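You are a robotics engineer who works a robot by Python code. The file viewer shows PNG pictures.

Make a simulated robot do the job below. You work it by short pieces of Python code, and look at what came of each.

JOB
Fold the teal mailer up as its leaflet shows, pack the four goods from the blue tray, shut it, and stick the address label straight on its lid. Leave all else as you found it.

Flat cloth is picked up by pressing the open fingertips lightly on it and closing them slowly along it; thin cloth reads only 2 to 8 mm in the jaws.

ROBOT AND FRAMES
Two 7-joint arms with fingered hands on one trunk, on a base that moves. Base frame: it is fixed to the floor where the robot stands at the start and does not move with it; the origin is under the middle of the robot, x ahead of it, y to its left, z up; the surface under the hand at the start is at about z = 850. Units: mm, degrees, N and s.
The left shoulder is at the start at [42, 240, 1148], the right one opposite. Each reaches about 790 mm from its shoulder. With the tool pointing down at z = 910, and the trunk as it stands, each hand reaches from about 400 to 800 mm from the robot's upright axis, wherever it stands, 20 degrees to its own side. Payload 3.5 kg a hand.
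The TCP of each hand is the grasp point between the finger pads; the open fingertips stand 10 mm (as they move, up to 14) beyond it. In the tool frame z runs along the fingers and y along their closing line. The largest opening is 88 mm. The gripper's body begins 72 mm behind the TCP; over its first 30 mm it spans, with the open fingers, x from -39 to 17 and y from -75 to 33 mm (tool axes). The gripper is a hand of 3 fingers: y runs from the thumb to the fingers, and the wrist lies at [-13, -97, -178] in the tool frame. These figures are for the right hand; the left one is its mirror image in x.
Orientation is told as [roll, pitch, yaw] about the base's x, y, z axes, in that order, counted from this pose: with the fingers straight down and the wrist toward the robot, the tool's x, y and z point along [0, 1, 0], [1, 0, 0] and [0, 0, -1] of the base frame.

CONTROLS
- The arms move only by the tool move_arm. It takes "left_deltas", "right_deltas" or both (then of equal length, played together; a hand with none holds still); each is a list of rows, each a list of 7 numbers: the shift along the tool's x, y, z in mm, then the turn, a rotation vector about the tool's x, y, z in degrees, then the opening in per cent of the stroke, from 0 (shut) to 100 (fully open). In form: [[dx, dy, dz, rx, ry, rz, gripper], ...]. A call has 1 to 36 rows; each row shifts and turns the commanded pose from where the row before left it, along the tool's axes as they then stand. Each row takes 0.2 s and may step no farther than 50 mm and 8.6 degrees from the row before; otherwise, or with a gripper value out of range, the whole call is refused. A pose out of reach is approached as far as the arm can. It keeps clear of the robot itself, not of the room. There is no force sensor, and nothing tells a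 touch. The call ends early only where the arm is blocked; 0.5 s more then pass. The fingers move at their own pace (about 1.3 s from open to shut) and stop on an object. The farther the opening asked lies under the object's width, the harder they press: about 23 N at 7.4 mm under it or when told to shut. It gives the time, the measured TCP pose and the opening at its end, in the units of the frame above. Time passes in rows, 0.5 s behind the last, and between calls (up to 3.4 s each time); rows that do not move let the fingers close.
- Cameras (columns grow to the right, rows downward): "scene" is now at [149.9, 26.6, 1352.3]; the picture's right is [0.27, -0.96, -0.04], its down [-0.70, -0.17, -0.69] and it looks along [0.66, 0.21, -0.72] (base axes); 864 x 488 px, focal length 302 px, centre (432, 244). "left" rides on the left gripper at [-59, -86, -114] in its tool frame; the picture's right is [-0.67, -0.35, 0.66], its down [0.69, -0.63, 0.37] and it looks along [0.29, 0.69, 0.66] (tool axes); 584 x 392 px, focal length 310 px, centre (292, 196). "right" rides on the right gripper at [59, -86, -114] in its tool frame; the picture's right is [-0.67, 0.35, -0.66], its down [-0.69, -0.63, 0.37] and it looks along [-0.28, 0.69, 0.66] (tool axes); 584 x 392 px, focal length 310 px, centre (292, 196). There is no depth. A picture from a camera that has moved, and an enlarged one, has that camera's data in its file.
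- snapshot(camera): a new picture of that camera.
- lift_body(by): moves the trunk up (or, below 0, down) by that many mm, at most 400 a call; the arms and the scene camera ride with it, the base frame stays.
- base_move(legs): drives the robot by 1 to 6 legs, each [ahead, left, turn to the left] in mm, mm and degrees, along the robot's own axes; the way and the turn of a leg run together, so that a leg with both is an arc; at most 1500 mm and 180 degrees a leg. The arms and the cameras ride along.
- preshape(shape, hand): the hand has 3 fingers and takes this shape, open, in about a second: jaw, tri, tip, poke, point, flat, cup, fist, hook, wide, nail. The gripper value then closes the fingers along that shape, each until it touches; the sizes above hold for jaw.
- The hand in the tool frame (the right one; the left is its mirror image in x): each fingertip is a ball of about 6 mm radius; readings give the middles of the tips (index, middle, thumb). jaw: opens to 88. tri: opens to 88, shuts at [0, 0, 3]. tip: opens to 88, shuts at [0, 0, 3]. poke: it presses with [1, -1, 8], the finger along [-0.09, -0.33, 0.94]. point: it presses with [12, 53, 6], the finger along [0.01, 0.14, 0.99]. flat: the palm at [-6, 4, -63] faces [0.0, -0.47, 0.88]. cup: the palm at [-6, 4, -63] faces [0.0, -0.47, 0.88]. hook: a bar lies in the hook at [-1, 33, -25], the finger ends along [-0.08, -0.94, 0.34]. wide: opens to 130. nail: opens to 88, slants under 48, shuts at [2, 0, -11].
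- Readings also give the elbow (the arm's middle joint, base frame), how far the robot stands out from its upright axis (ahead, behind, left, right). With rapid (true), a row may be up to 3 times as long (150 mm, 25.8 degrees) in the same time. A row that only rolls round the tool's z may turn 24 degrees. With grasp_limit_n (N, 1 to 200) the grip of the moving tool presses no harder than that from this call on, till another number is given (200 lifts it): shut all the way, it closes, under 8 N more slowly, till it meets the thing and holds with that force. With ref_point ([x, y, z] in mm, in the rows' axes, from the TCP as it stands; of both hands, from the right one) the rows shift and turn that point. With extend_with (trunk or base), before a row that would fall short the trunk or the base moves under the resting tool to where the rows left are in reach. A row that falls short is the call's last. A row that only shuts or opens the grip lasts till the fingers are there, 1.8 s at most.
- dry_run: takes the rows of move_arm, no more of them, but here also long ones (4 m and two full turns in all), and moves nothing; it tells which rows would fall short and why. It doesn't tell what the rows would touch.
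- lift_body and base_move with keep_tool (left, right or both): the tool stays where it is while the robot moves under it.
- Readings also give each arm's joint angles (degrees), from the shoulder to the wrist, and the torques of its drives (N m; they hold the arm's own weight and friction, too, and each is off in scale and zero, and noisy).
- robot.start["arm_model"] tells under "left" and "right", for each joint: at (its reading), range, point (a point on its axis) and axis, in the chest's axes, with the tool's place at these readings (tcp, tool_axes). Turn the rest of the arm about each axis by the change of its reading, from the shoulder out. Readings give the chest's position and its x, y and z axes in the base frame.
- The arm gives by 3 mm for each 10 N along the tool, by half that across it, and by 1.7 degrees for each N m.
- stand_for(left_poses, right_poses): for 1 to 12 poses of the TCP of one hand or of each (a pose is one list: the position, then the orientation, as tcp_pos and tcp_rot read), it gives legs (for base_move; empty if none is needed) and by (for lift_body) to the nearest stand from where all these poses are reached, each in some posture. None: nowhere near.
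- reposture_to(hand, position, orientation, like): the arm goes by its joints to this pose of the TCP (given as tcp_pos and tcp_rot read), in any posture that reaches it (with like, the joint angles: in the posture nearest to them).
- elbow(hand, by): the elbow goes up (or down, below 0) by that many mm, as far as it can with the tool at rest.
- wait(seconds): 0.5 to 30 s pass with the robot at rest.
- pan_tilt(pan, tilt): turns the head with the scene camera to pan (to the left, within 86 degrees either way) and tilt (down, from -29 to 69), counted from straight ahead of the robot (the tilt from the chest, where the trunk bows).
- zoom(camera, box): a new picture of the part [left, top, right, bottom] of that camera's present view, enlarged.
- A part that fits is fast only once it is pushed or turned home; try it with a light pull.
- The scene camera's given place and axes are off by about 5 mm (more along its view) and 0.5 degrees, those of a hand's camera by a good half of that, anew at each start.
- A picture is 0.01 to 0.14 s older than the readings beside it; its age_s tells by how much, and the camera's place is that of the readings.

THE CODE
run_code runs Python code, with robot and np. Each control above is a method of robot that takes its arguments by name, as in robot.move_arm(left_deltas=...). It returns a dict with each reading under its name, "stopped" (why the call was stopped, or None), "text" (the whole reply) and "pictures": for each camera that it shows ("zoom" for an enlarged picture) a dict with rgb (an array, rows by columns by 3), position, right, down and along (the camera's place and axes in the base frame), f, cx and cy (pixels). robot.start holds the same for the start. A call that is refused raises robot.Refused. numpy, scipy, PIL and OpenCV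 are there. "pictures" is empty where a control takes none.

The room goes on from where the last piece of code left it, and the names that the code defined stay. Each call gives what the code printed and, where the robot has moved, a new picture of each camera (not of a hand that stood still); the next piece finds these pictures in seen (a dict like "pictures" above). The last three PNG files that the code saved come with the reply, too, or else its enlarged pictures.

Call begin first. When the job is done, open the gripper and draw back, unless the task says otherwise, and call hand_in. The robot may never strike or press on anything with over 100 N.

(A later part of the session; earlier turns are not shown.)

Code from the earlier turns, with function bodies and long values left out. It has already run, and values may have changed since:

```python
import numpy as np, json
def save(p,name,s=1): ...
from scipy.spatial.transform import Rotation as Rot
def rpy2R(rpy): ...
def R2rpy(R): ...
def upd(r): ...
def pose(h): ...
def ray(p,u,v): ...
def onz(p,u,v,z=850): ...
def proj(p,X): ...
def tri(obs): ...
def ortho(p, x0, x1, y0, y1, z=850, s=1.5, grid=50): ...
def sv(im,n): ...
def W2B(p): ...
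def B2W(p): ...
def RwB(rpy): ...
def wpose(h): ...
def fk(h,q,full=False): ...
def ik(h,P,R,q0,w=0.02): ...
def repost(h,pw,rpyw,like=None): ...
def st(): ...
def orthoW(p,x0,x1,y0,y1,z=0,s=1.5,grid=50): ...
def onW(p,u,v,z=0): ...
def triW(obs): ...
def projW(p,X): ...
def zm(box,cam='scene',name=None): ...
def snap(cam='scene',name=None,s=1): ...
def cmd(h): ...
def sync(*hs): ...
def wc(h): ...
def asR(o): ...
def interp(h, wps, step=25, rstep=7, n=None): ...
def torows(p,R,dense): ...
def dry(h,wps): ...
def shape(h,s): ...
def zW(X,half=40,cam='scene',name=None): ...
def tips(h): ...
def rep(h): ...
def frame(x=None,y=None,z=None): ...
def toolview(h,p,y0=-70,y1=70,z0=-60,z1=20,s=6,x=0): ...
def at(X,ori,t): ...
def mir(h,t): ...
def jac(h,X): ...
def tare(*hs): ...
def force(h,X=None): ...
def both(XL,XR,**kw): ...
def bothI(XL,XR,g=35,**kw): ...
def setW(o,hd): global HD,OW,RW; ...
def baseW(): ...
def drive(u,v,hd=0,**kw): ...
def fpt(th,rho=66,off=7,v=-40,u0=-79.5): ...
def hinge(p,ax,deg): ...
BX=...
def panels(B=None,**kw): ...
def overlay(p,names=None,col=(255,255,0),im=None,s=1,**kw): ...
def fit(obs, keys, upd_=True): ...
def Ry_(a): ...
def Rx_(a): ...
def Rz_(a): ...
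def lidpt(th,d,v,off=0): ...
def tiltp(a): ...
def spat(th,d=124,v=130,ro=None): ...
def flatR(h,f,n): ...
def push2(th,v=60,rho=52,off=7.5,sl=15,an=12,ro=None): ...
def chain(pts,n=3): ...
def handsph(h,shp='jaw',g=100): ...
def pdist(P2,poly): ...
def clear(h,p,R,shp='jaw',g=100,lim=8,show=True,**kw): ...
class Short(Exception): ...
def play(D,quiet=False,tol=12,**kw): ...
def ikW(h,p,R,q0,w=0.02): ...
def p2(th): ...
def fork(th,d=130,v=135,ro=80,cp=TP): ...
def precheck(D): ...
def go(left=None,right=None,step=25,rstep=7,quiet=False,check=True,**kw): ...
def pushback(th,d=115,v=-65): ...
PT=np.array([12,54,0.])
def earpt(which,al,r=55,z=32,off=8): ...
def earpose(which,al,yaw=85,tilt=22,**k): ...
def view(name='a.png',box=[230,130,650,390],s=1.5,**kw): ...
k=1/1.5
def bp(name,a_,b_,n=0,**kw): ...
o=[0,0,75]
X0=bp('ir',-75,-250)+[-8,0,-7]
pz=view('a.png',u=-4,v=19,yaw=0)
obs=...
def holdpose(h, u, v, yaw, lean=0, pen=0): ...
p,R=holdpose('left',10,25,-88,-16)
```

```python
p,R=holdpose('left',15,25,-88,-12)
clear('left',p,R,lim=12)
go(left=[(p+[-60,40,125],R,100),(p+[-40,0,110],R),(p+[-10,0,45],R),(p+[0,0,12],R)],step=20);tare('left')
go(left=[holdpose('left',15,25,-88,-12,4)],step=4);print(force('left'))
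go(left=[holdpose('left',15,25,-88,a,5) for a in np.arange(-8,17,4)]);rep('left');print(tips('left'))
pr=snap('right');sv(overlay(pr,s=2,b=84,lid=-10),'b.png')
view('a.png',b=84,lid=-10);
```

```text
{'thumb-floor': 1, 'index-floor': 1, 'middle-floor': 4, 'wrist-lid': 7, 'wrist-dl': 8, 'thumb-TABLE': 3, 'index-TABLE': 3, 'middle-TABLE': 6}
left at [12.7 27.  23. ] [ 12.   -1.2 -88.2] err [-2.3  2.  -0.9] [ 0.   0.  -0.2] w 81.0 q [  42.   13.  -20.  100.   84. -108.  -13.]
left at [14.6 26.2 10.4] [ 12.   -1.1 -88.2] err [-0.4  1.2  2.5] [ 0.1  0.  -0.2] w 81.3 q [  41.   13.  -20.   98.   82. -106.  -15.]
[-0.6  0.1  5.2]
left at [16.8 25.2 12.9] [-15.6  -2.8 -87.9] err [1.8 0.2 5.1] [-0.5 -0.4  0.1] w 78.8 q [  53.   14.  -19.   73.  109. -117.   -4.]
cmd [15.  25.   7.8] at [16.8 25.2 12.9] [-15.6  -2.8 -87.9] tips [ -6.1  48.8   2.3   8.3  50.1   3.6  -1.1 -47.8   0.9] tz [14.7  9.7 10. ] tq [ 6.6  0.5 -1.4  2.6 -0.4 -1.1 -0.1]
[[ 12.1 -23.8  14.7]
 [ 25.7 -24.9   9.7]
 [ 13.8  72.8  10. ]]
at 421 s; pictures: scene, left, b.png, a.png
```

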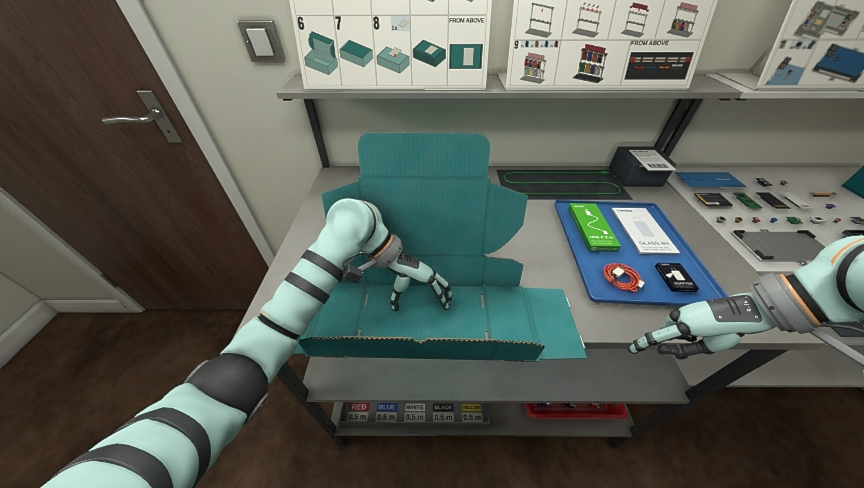

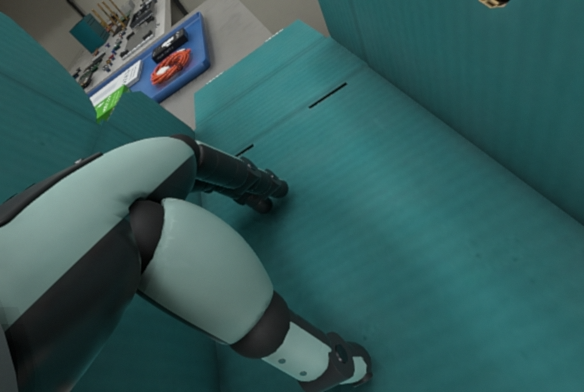

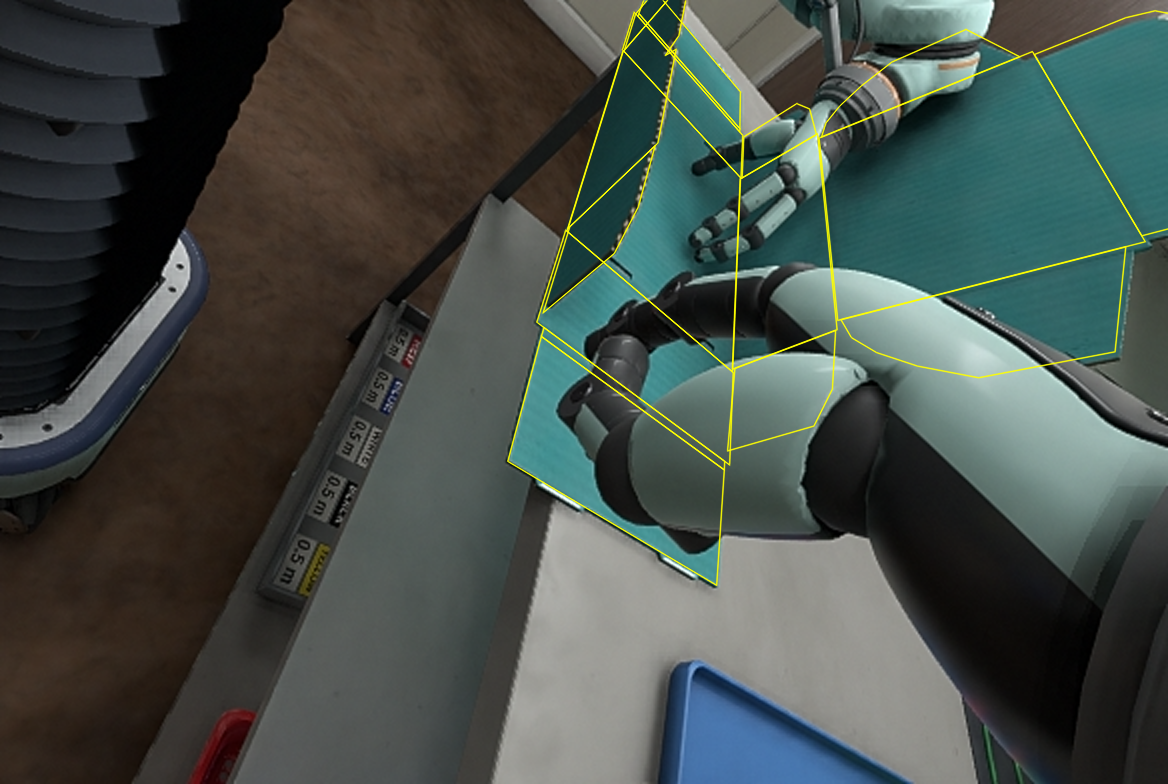

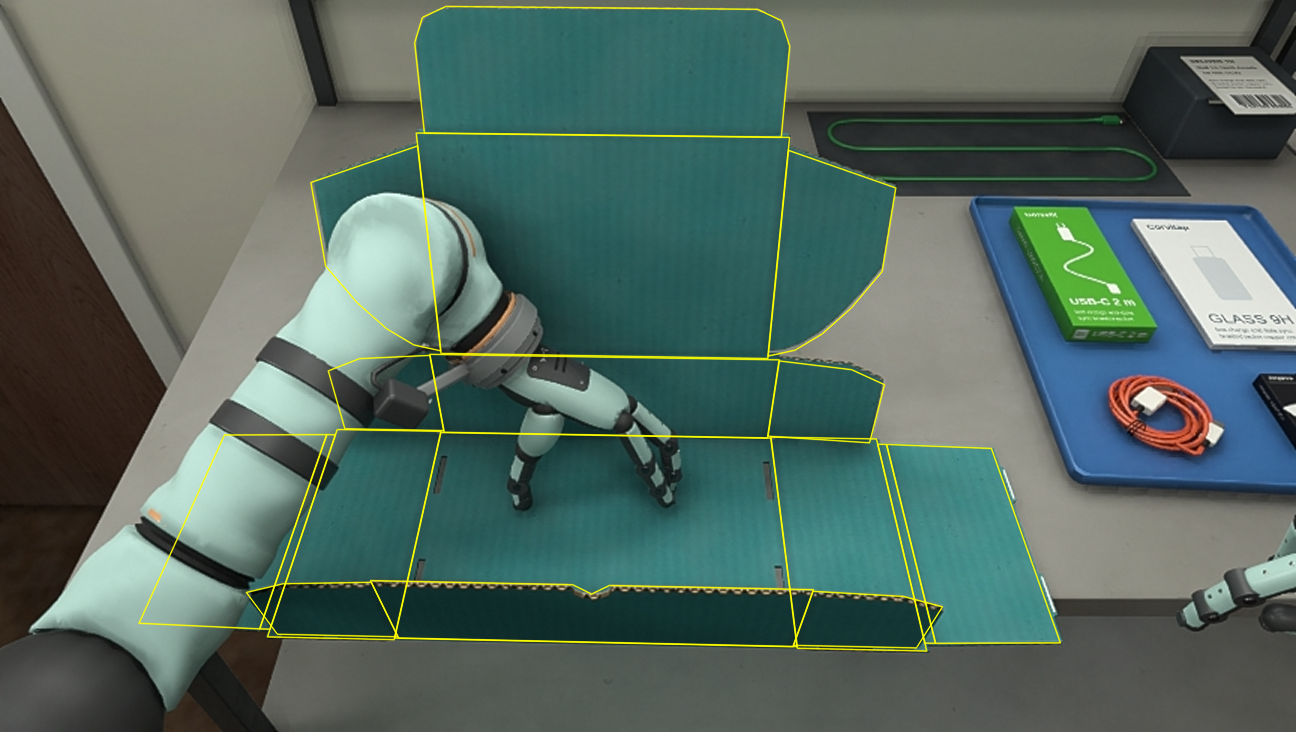

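```python
BX.update(b=82,lid=-8)
go(left=[holdpose('left',15,25,-88,16,7)],quiet=True);st()
def ep(wh,a,yaw=90,wall=82,r=63,z0=13):
    return earpose(wh,a,yaw,r=r,z=z0+r*max(0,np.sin(np.radians(a)))*np.sin(np.radians(90-wall)))
p,o=ep('ebr',-15)
clear('right',p,o,'point',lim=15)
go(right=[([-20,-330,130],[0,-10,80]),(p+[0,-50,90],o),(p+[0,-40,15],o),(p,o)],step=25);tare('right')
def sweep(h,poses,fmax=5,tip=0,step=8):
    for i,w in enumerate(poses):
        go(**{h:[w]},step=step,quiet=True,check=False);F=force(h,tips(h)[tip]);print(i,tips(h)[tip],F)
        if np.linalg.norm(F)>fmax: print('force stop');return False
    return True
sweep('right',[ep('ebr',a) for a in (0,10,20,30,40)],4.5)
view('a.png',ebr=38);
```

```text
left W [15.8 25.  12. ] [-15.6  -2.9 -88. ] w 78.2 jaw q [  53.   14.  -19.   73.  109. -117.   -4.] elb [-177.  260.  108.]
right W [-122.7 -332.2  104.3] [-0.2 -0.2 74.9] w 80.5 point q [ -1.  81.  13. 120. 136. -86. -25.] elb [-402. -537.  250.]
t 422.8 stopped None chest [-463.1    3.2  298.4]
{'thumb-TABLE': 10, 'index-TABLE': 8, 'middle-TABLE': 13}
right at [ 108.1 -209.9   -5. ] [ -0.3 -21.9  90.2] err [-0.3  1.1  1.2] [-0.1 -0.3  0.1] w 80.5 q [  57.   36.  -23.   42.  138. -105.  -59.]
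0 [  80.2 -166.7   14.8] [ 0.6 -0.   0. ]
1 [  69.5 -167.7   14.9] [ 0.9  0.6 -0.1]
2 [  60.4 -164.4   17. ] [ 1.   0.4 -1. ]
3 [  47.5 -160.8   19.5] [ 1.1  1.4 -0.7]
4 [  40.1 -156.9   19.9] [ 1.2  1.2 -0.7]
at 433 s; pictures: scene, right, a.png
```

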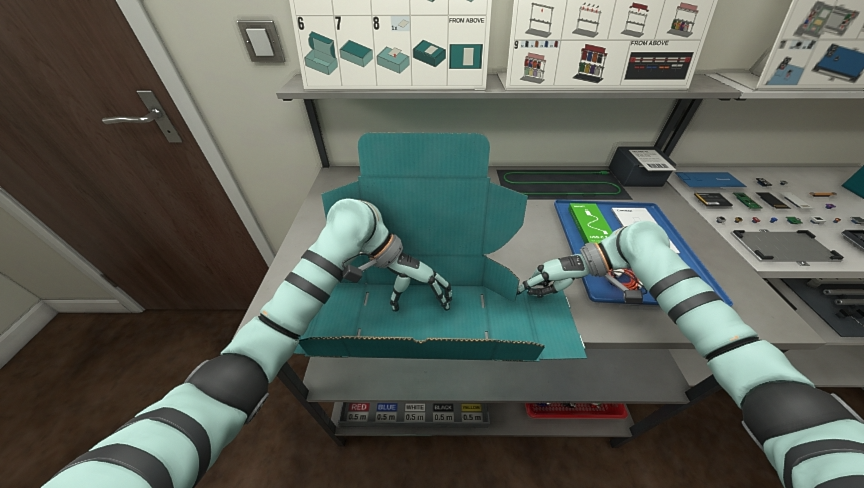

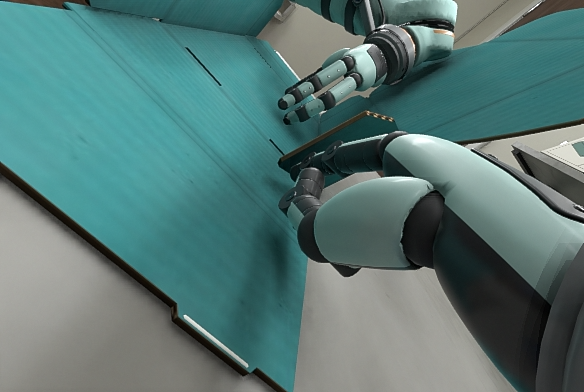

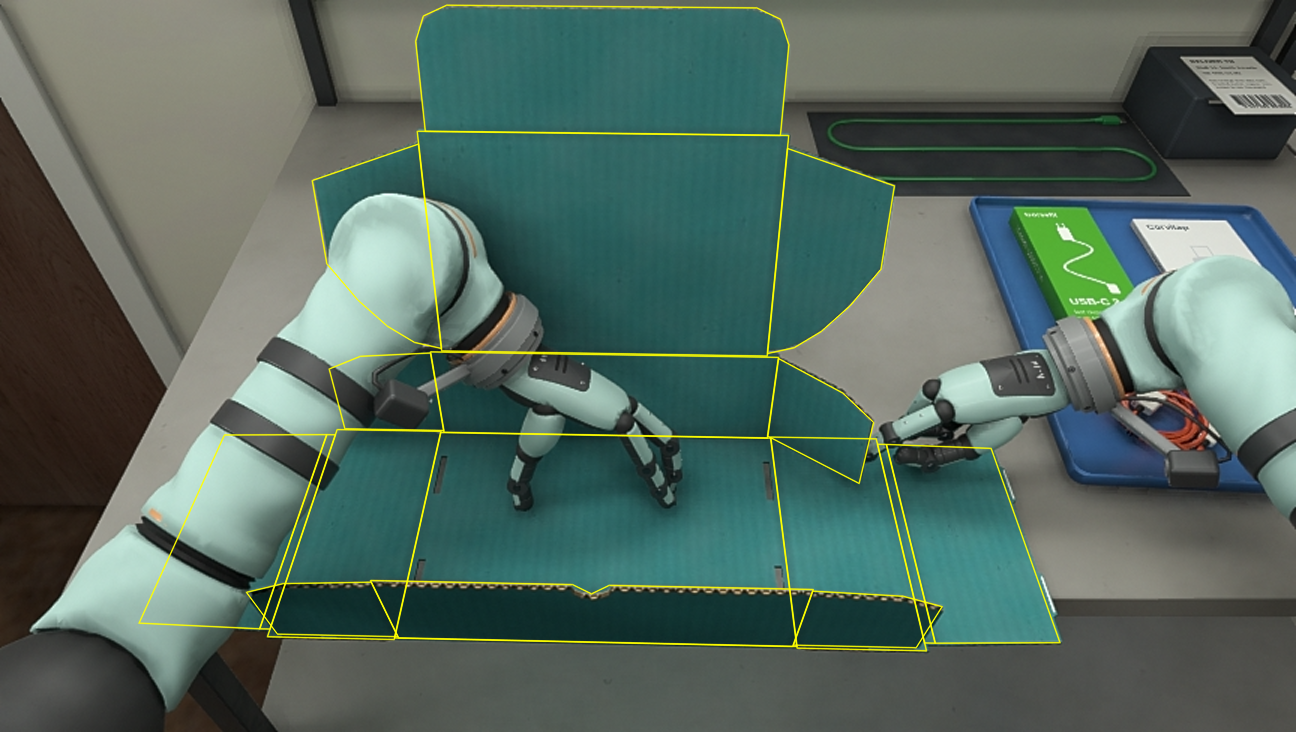

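```python
ok=sweep('right',[ep('ebr',a) for a in (52,64,76,88,100,110,120)],5)
view('a.png',ebr=118)
go(right=[ep('ebr',a) for a in np.arange(108,49,-12)],step=14,quiet=True)
view('b.png',ebr=85);
```

```text
0 [  28.7 -147.3   21.2] [ 0.5  0.3 -0.7]
1 [  20.6 -137.6   22.1] [ 0.6 -0.  -0.2]
2 [  13.2 -125.9   23.3] [-0.3  1.3 -1.1]
3 [  13.6 -113.    23.2] [-0.5 -0.2  0.1]
4 [  10.8 -100.8   23.3] [-0.5 -0.5  0.3]
5 [ 13.3 -89.4  22.1] [-1.2 -0.6  0.2]
6 [ 14.6 -77.1  21.8] [-1.6 -0.9  0.6]
at 446 s; pictures: scene, right, a.png, b.png
```

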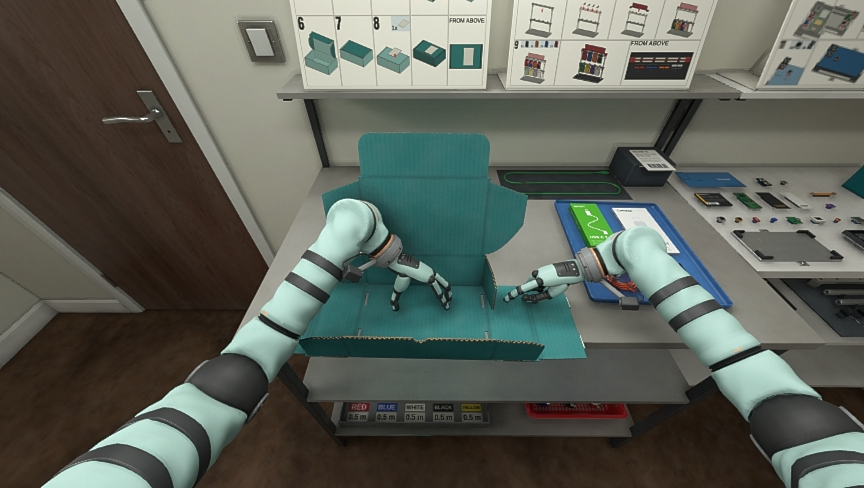

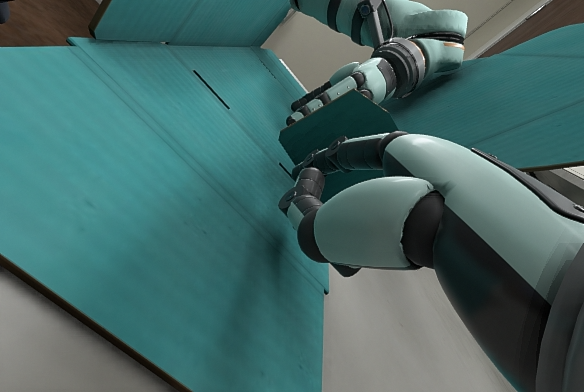

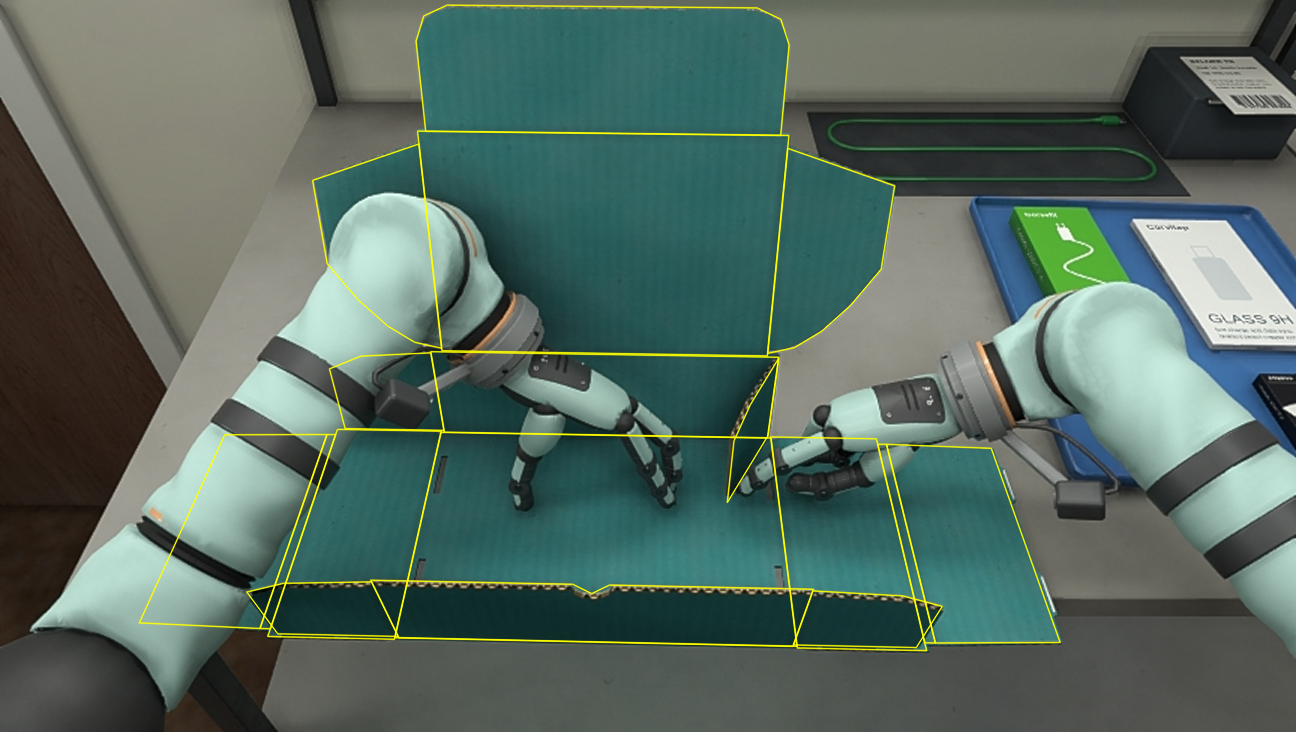

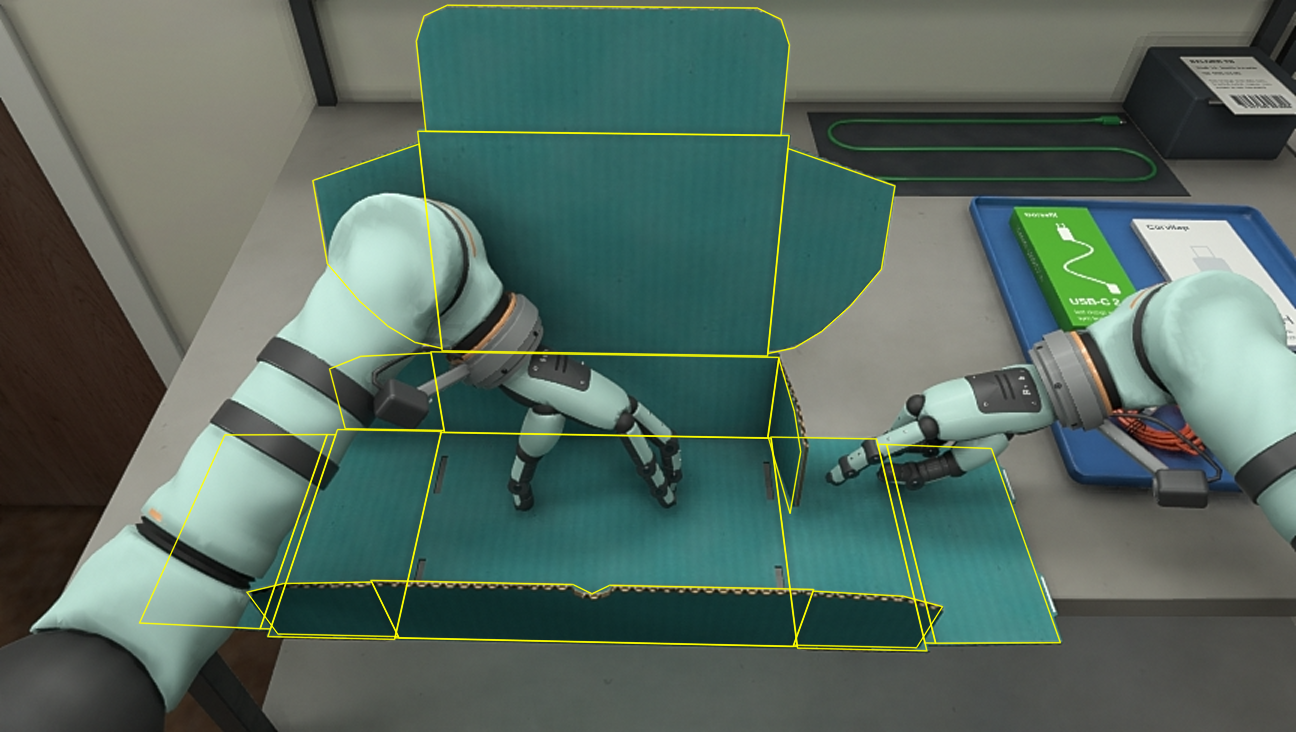

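```python
go(right=[ep('ebr',a) for a in np.arange(70,131,10)],step=12,quiet=True);print(force('right',tips('right')[0]))
go(right=[ep('ebr',a) for a in np.arange(118,59,-12)],step=14,quiet=True)
view('b.png',ebr=89);
```

```text
[-1.2 -2.3  1. ]
at 453 s; pictures: scene, right, b.png
```

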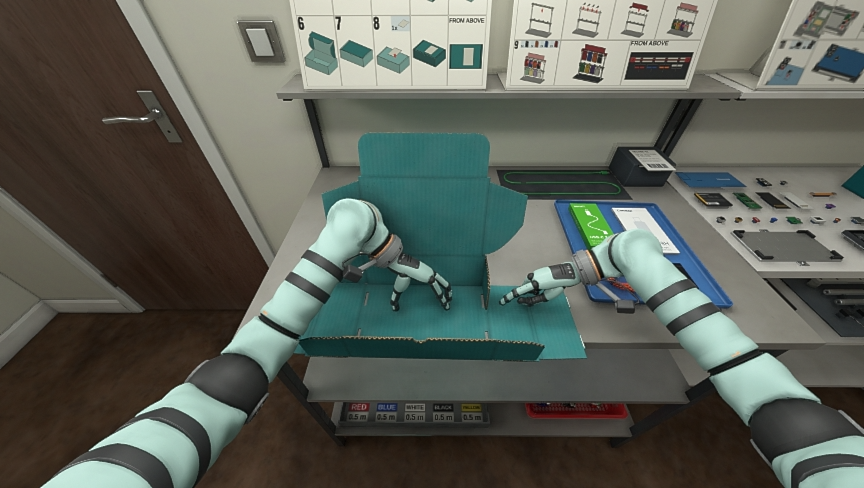

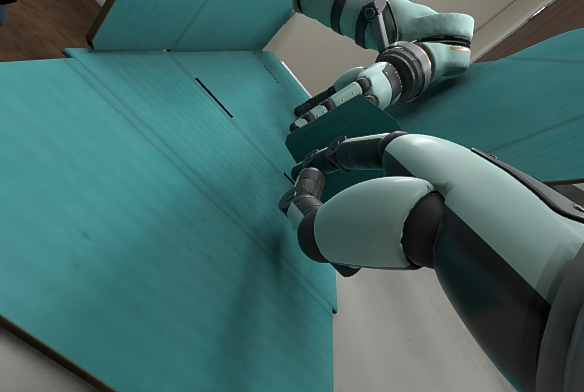

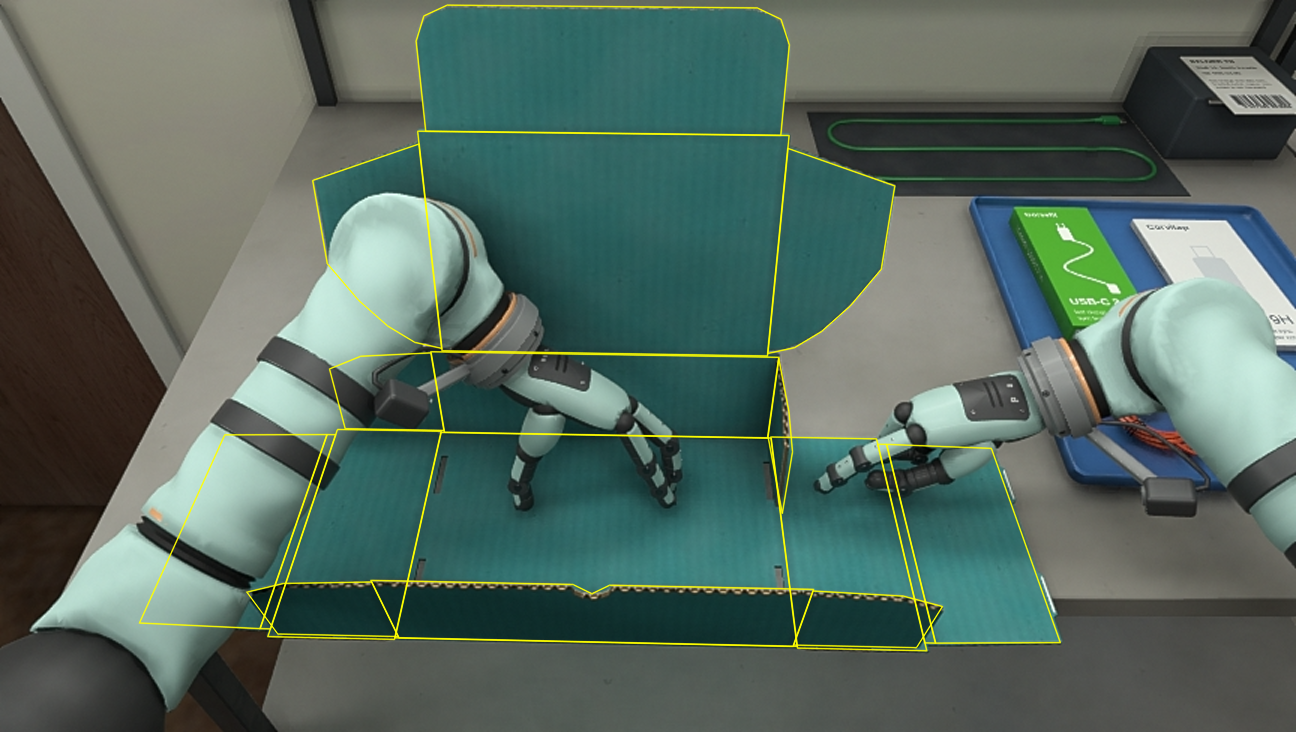

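```python
BX.update(ebr=90)
def ef(a): return ep('efr',a,85,wall=87,z0=12)
p,o=ef(-15)
for a in (-15,0,45,90,130): clear('right',*ef(a),'point',lim=10,efr=max(a,0))
p0,_=wc('right')
go(right=[(p0+[0,-75,35],None),(p+[0,-55,35],o),(p+[0,-30,5],o),(p,o)],step=25);tare('right')
sweep('right',[ef(a) for a in (0,8,16,25,35,45)],4.5)
view('a.png',efr=43);
```

```text
{}
{'index-efr': -1, 'index-sr': 7, 'middle-ir': 10}
{'index-efr': 1, 'index-sr': 7, 'thumb-ir': 9, 'index-TABLE': 9}
{'index-floor': 9, 'index-efr': 1, 'index-sr': 8}
{'index-floor': 8, 'index-efr': 1, 'thumb-sr': 9, 'index-TABLE': 10}
right at [-104.5 -207.1   -6. ] [ -0.  -21.8  85. ] err [0.5 0.7 1.2] [-0.2  0.  -0. ] w 80.5 q [ 10.  53. -11. 111. 128. -79. -44.]
0 [ -95.3 -162.4   13.2] [-1.4 -1.1  1. ]
1 [ -87.6 -164.    13. ] [-1.7 -0.6  1. ]
2 [ -78.5 -162.2   14.2] [-1.5  0.4  0.3]
3 [ -70.1 -160.    15.2] [-1.9 -0.8  0.4]
4 [ -59.8 -157.7   15.4] [-2.1 -0.4  0.2]
5 [ -49.9 -152.6   15.4] [-2.2 -0.3  0.3]
at 465 s; pictures: scene, right, a.png
```

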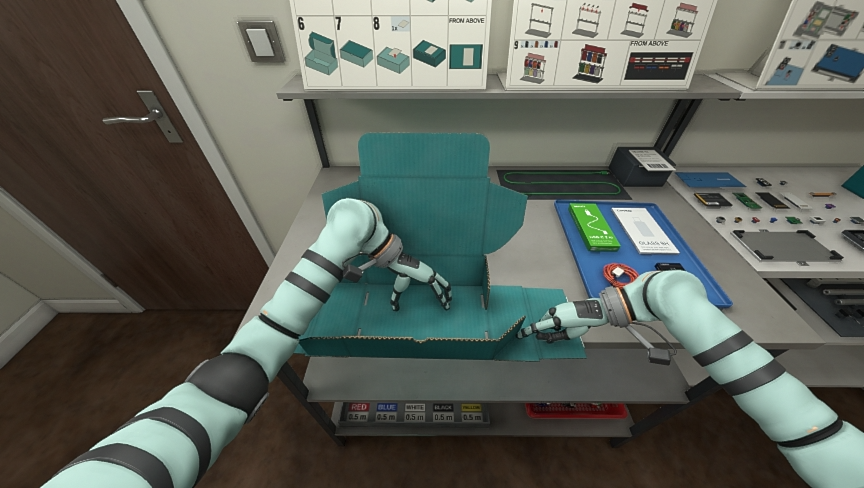

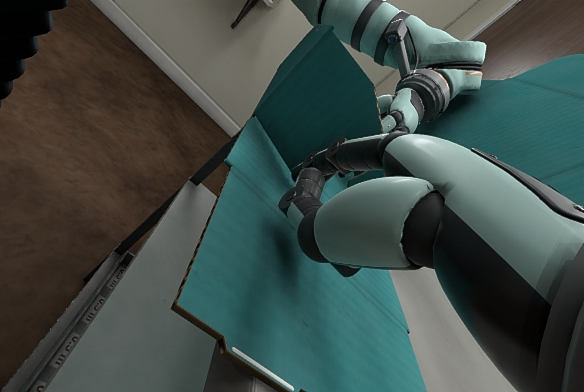

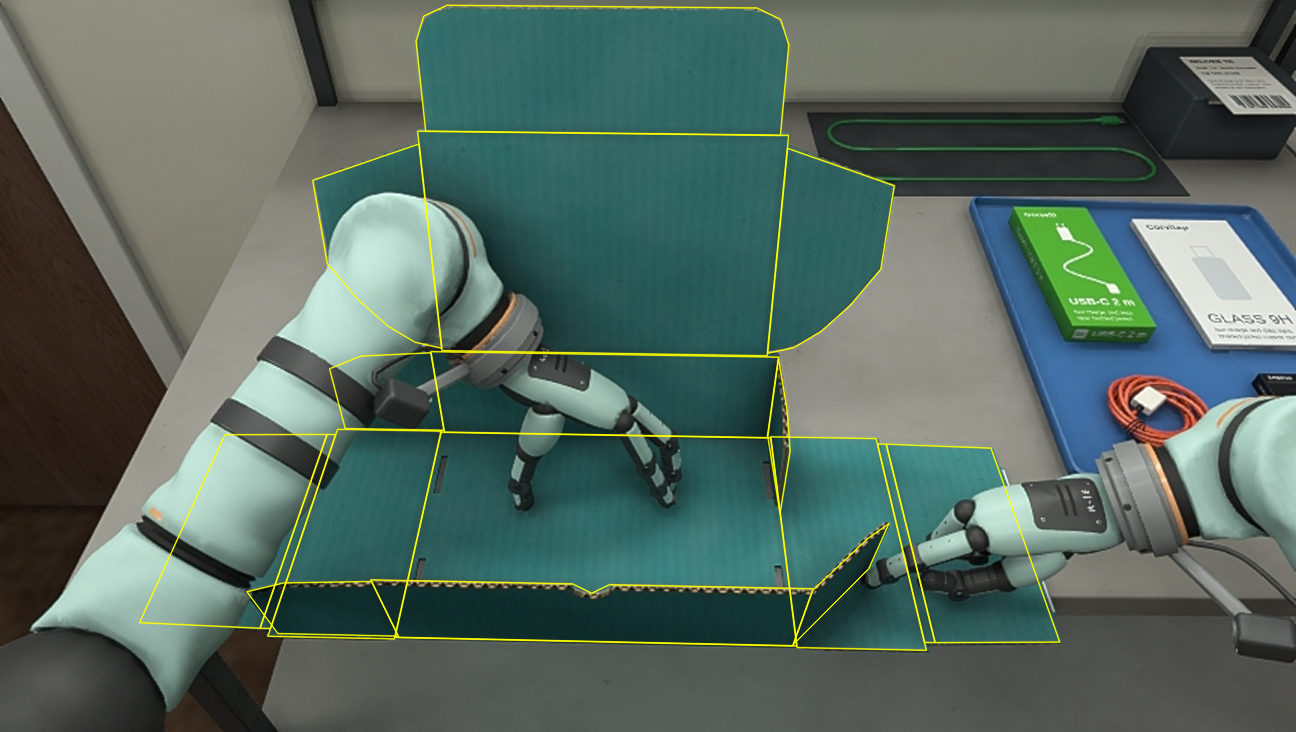

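```python
ok=sweep('right',[ef(a) for a in (58,72,86,100,112,122,130)],5.5)
view('a.png',efr=128)
go(right=[ef(a) for a in np.arange(118,59,-12)],step=14,quiet=True)
view('b.png',efr=89);
```

```text
0 [ -37.2 -142.7   15.8] [-2.1 -1.9  1. ]
1 [ -29.5 -128.7   16.9] [-1.3 -1.8  0.9]
2 [ -23.8 -113.1   16.6] [-1.  -1.8  0.8]
3 [-23.8 -97.5  17.6] [-1.3 -4.1  1.4]
4 [-24.9 -84.9  16.1] [-0.5 -3.   1.1]
5 [-27.9 -73.   15.9] [-0.3 -3.   0.5]
6 [-31.6 -66.6  14.6] [-0.7 -4.2  1.7]
at 477 s; pictures: scene, right, a.png, b.png
```

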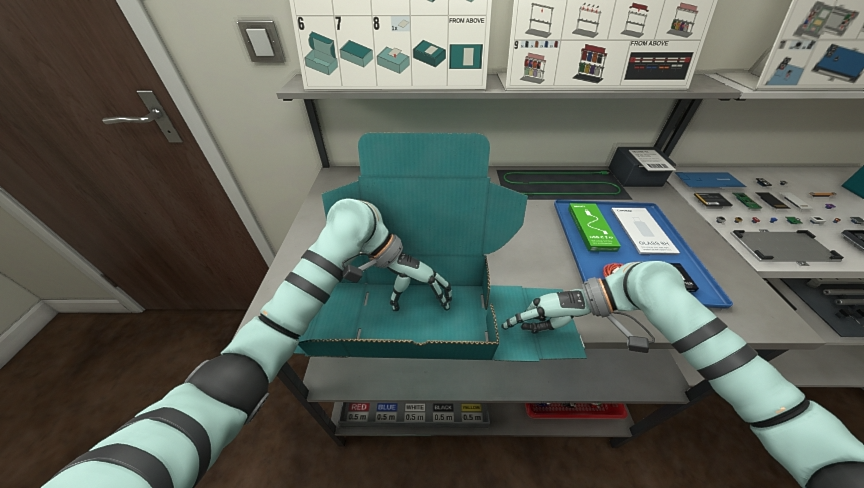

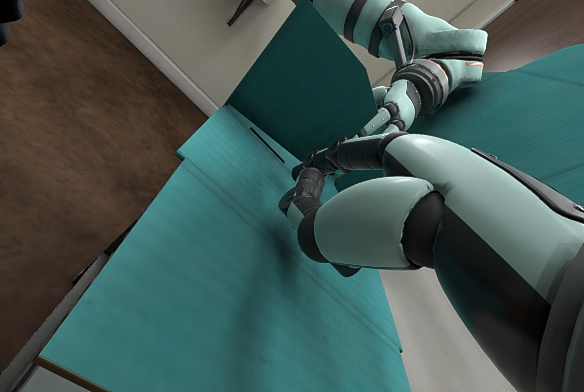

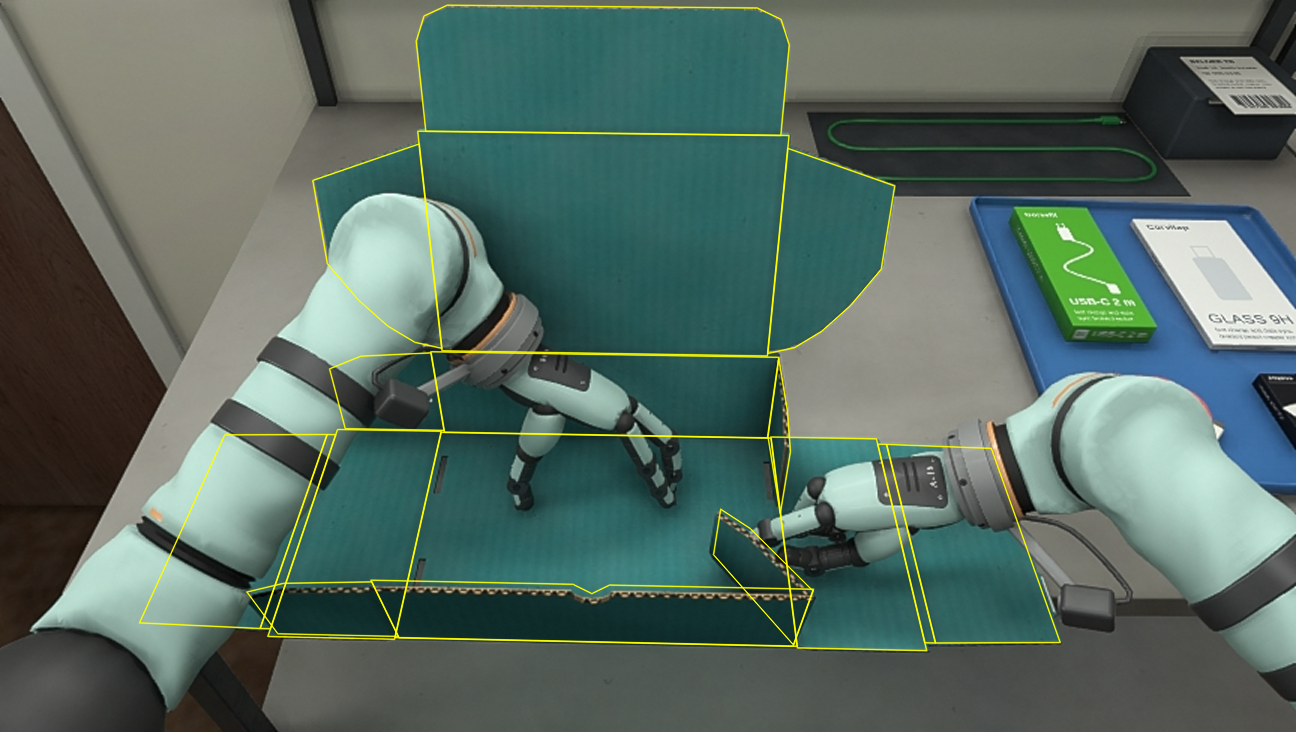

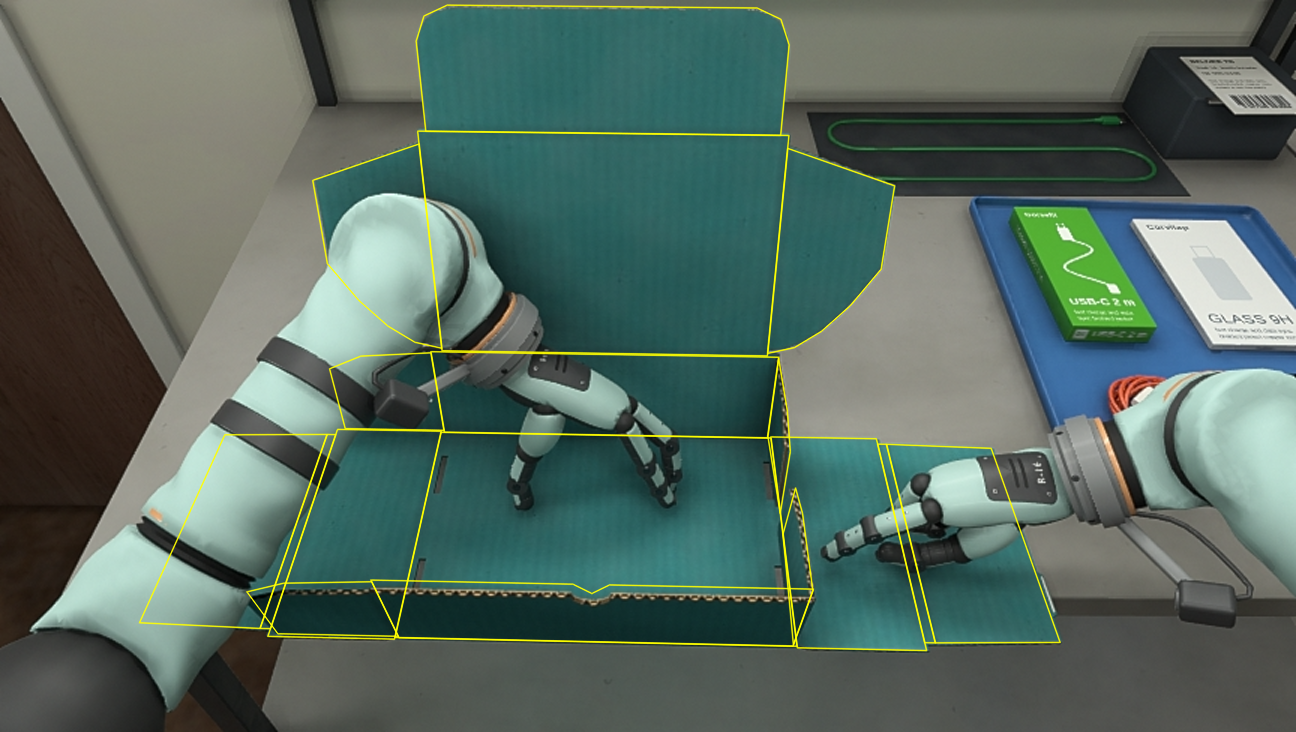

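```python
BX.update(efr=89,f=84)
p0,_=wc('right');go(right=[(p0+[0,-50,30],None),(p0+[-20,-70,150],None)],step=25,quiet=True)
go(left=[holdpose('left',15,25,-88,a,5) for a in np.arange(12,-13,-4)],quiet=True)
p,R=holdpose('left',15,25,-88,-12)
go(left=[(p+[0,0,12],R),(p+[-10,0,45],R),(p+[-35,0,115],R),([-70,270,170],[0,-10,-80])],step=22,quiet=True)
shape('left','point');shape('right','jaw')
pz=view('a.png',b=91,lid=-3)
pl=snap('left');sv(overlay(pl,s=2,b=91,lid=-3),'b.png');st()
```

```text
left W [-68.6 271.8 170.5] [  0.  -10.2 -80.1] w 0.0 point q [  31.   54.   11.  114.  144. -120.    4.] elb [-288.  472.  145.]
right W [ -42.6 -249.1  143.2] [  0.1 -21.8  85. ] w 81.6 jaw q [ 29.  68.  -8. 105. 149. -88. -32.] elb [-307. -502.  200.]
t 490.8 stopped None chest [-460.5    4.1  298.8]
at 491 s; pictures: scene, right, left, a.png, b.png
```

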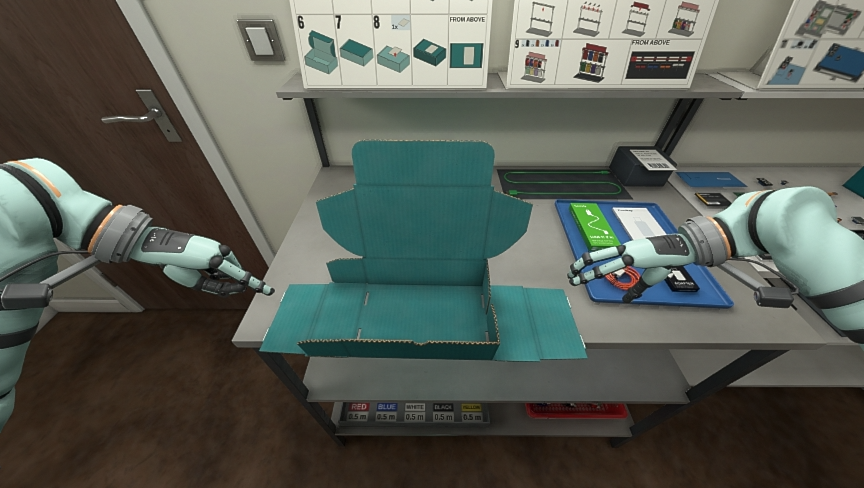

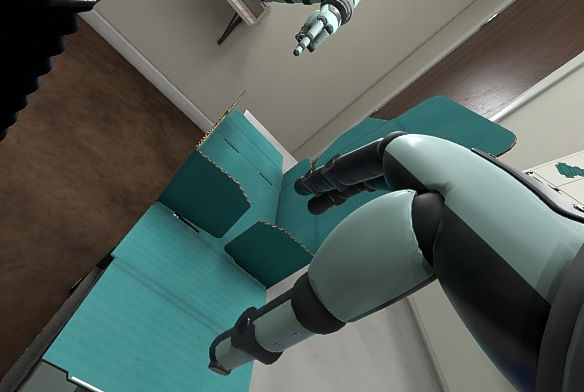

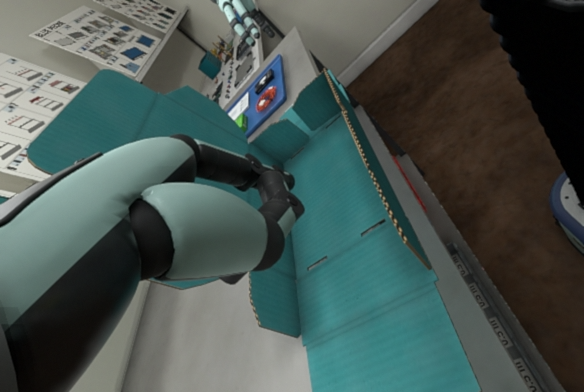

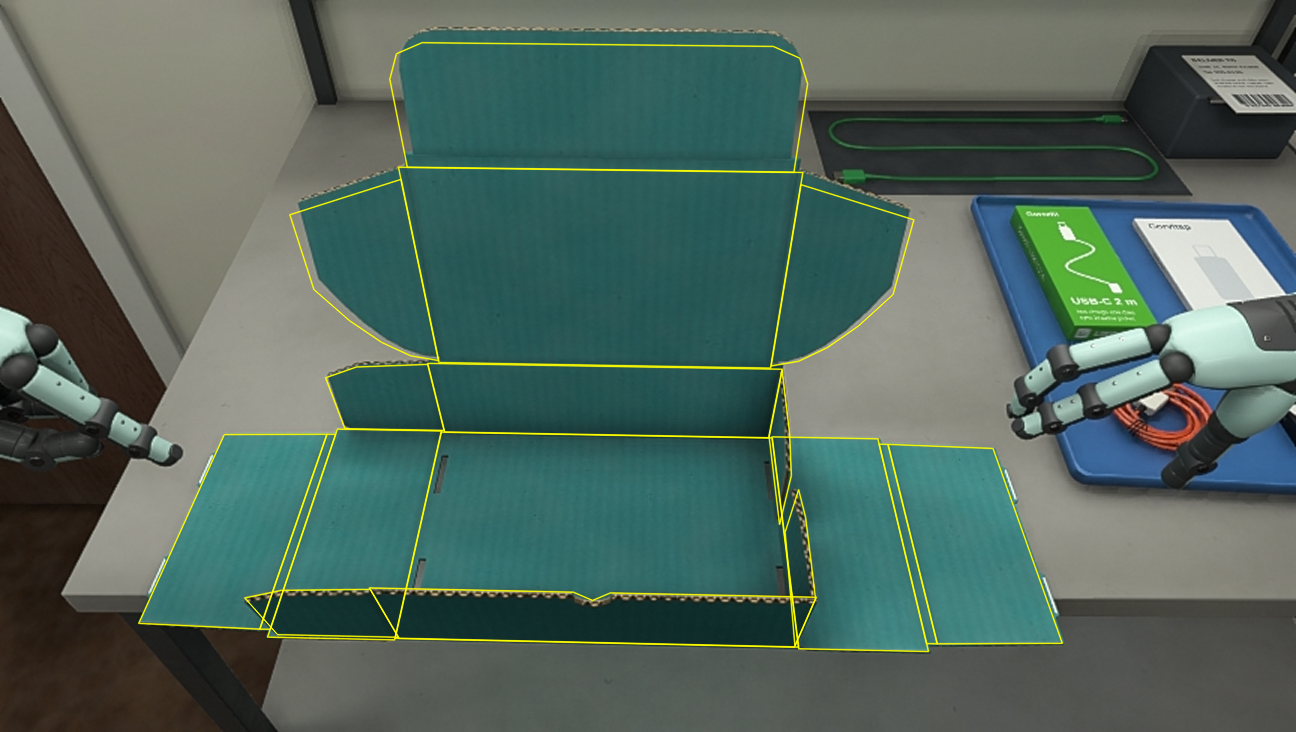

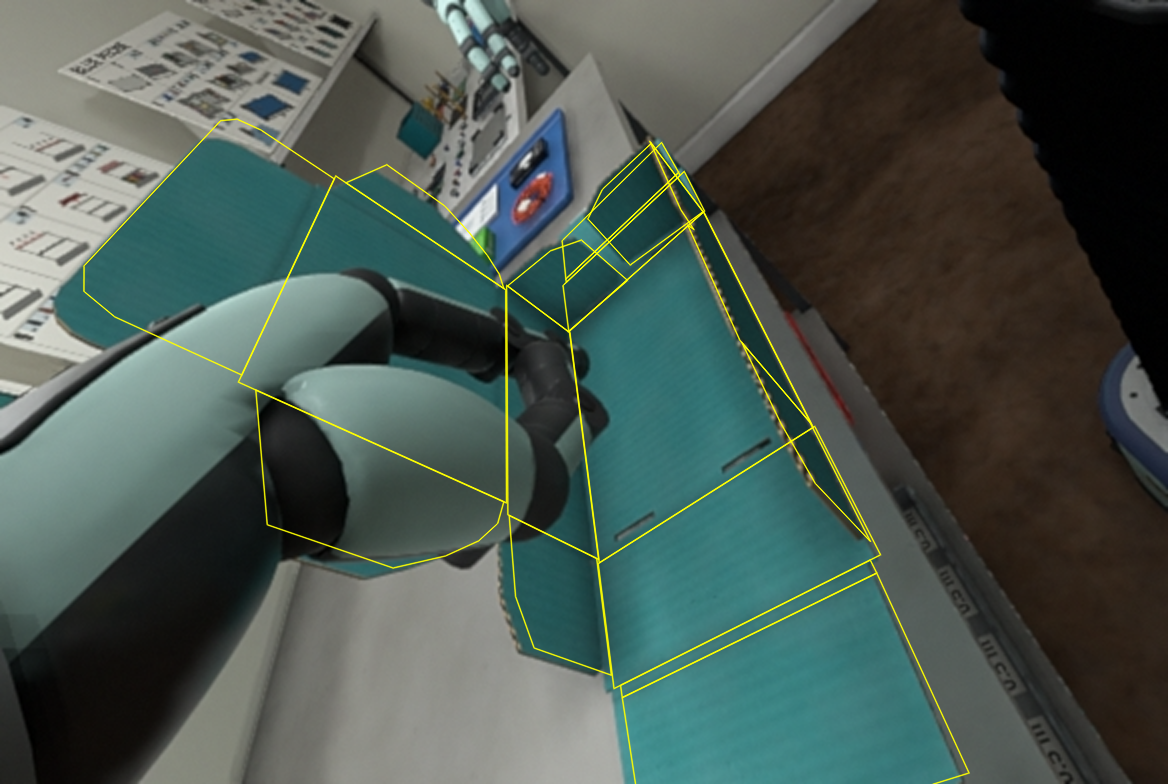

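```python
BX.update(b=89,lid=-4.5)
p,R=holdpose('right',15,17,87,-6)
clear('right',p,R,lim=12)
go(right=[([-45,-120,170],R,100),(p+[-25,0,125],R),(p+[-5,0,45],R),(p+[0,0,12],R)],step=22);tare('right')
go(right=[holdpose('right',15,17,87,-6,4)],step=4);print(force('right'))
go(right=[holdpose('right',15,17,87,a,np.interp(a,[-6,15],[4,7])) for a in np.arange(-3,16,3)]);rep('right');print(tips('right'));st()
BX.update(b=83,lid=-8)
def epl(a): return ep('ebl',a,91,wall=83)
p,o=epl(-15)
go(left=[([0,340,130],[0,-15,-85]),(p+[0,50,90],o),(p+[0,40,15],o),(p,o)],step=25);tare('left')
view('a.png')
sweep('left',[epl(a) for a in (0,10,20,30,40)],4.5)
view('b.png',ebl=38);
```

```text
{'thumb-floor': 1, 'index-floor': 1, 'middle-floor': 2, 'thumb-TABLE': 3, 'index-TABLE': 3, 'middle-TABLE': 4}
right at [15.1 16.  24.3] [-6.  -0.7 86.9] err [ 0.1 -1.   0.7] [-0.2  0.  -0.1] w 81.5 q [ 60.  31. -48.  94.  93. -78.  -6.]
right at [14.3 16.1 11.1] [-6.1 -1.  86.9] err [-0.7 -0.9  3.5] [ 0.1 -0.1 -0.1] w 81.4 q [ 59.  31. -48.  93.  92. -76.  -8.]
[-0.4 -1.5  7.3]
right at [16.  16.6 12.3] [14.7 -3.  86.7] err [ 1.  -0.4  6.6] [ 0.8 -0.3 -0.3] w 88.0 q [ 64.  26. -47.  74. 118. -86. -12.]
cmd [15.  17.   5.7] at [16.  16.6 12.3] [14.7 -3.  86.7] tips [  4.5  49.2   1.6  -8.2  50.7   3.   -0.2 -50.7   0.7] tz [14.5 10.   8.9] tq [10.   3.   1.5  1.1 -0.2 -1.1 -0.1]
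[[ 14.1  65.9  14.5]
 [ 26.1  67.   10. ]
 [ 13.1 -33.9   8.9]]
left W [-68.9 271.7 169.8] [  0.2 -10.2 -80.2] w 0.0 point q [  30.   54.   11.  114.  144. -120.    4.] elb [-288.  472.  145.]
right W [16.  16.6 12.3] [14.7 -3.  86.7] w 88.0 jaw q [ 64.  26. -47.  74. 118. -86. -12.] elb [-141. -288.  161.]
t 499.9 stopped None chest [-461.     4.3  298.1]
left hand would fall short: row 14, 15 (row 14: the arm is stretched; short by 10.0 mm and 0.0 degrees; another posture of the arm reaches the last pose; with extend_with the robot looks for a place from which the rows are in reach)
left fingertips at the last pose, as now bent (base frame): [[329.0, 782.0, 860.0], [336.0, 854.0, 887.0], [320.0, 811.0, 875.0]]
Traceback (most recent call last):
  File "code83", line 10, in <module>
    go(left=[([0,340,130],[0,-15,-85]),(p+[0,50,90],o),(p+[0,40,15],o),(p,o)],step=25);tare('left')
    ~~^^^^^^^^^^^^^^^^^^^^^^^^^^^^^^^^^^^^^^^^^^^^^^^^^^^^^^^^^^^^^^^^^^^^^^^^^^^^^^^^
  File "code65", line 11, in go
    if check and max(len(v) for v in D.values())>1: precheck(D)
                                                    ~~~~~~~~^^^
  File "code65", line 6, in precheck
    if 'every row is in reach' not in t or 'short' in t: print(t); raise Short('dry')
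                                                                   ^^^^^^^^^^^^^^^^^^
Short: dry
at 500 s; pictures: scene, right
```

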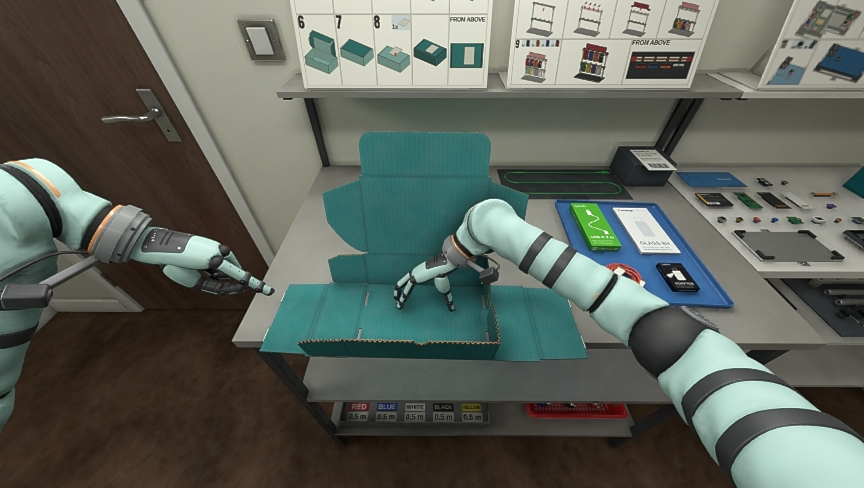

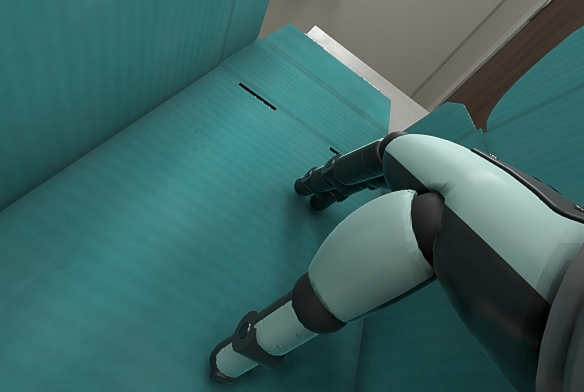

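```python
def epl(a): return ep('ebl',a,np.interp(a,[0,90],[80,90]),wall=83)
p,o=epl(-12)
clear('left',p,o,'point',lim=12)
go(left=[([0,340,130],[0,-15,-80]),(p+[0,40,90],o),(p+[0,30,15],o),(p,o)],step=25);tare('left')
view('a.png')
sweep('left',[epl(a) for a in (0,10,20,30,40)],4.5)
view('b.png',ebl=38);
```

```text
{'thumb-ebl': 10, 'index-ebl': 10, 'thumb-TABLE': 10, 'index-TABLE': 8}
left at [100.8 251.7  -6.2] [ -0.1 -21.9 -79.8] err [-2.6  0.4  0. ] [0.1 0.1 0.2] w 0.0 q [  48.   25.   13.   54.  113. -117.  -44.]
0 [ 86.9 209.1  10.7] [ 1.1 -0.6 -0.8]
1 [ 75.8 205.7  10.7] [ 1.4  0.1 -1. ]
2 [ 65.6 204.   16.3] [ 1.  -0.5 -0.5]
3 [ 56.1 200.1  16.9] [ 1.8 -0.4 -0.9]
4 [ 44.9 196.   19.4] [0.4 0.2 0.1]
at 511 s; pictures: scene, right, left, a.png, b.png
```

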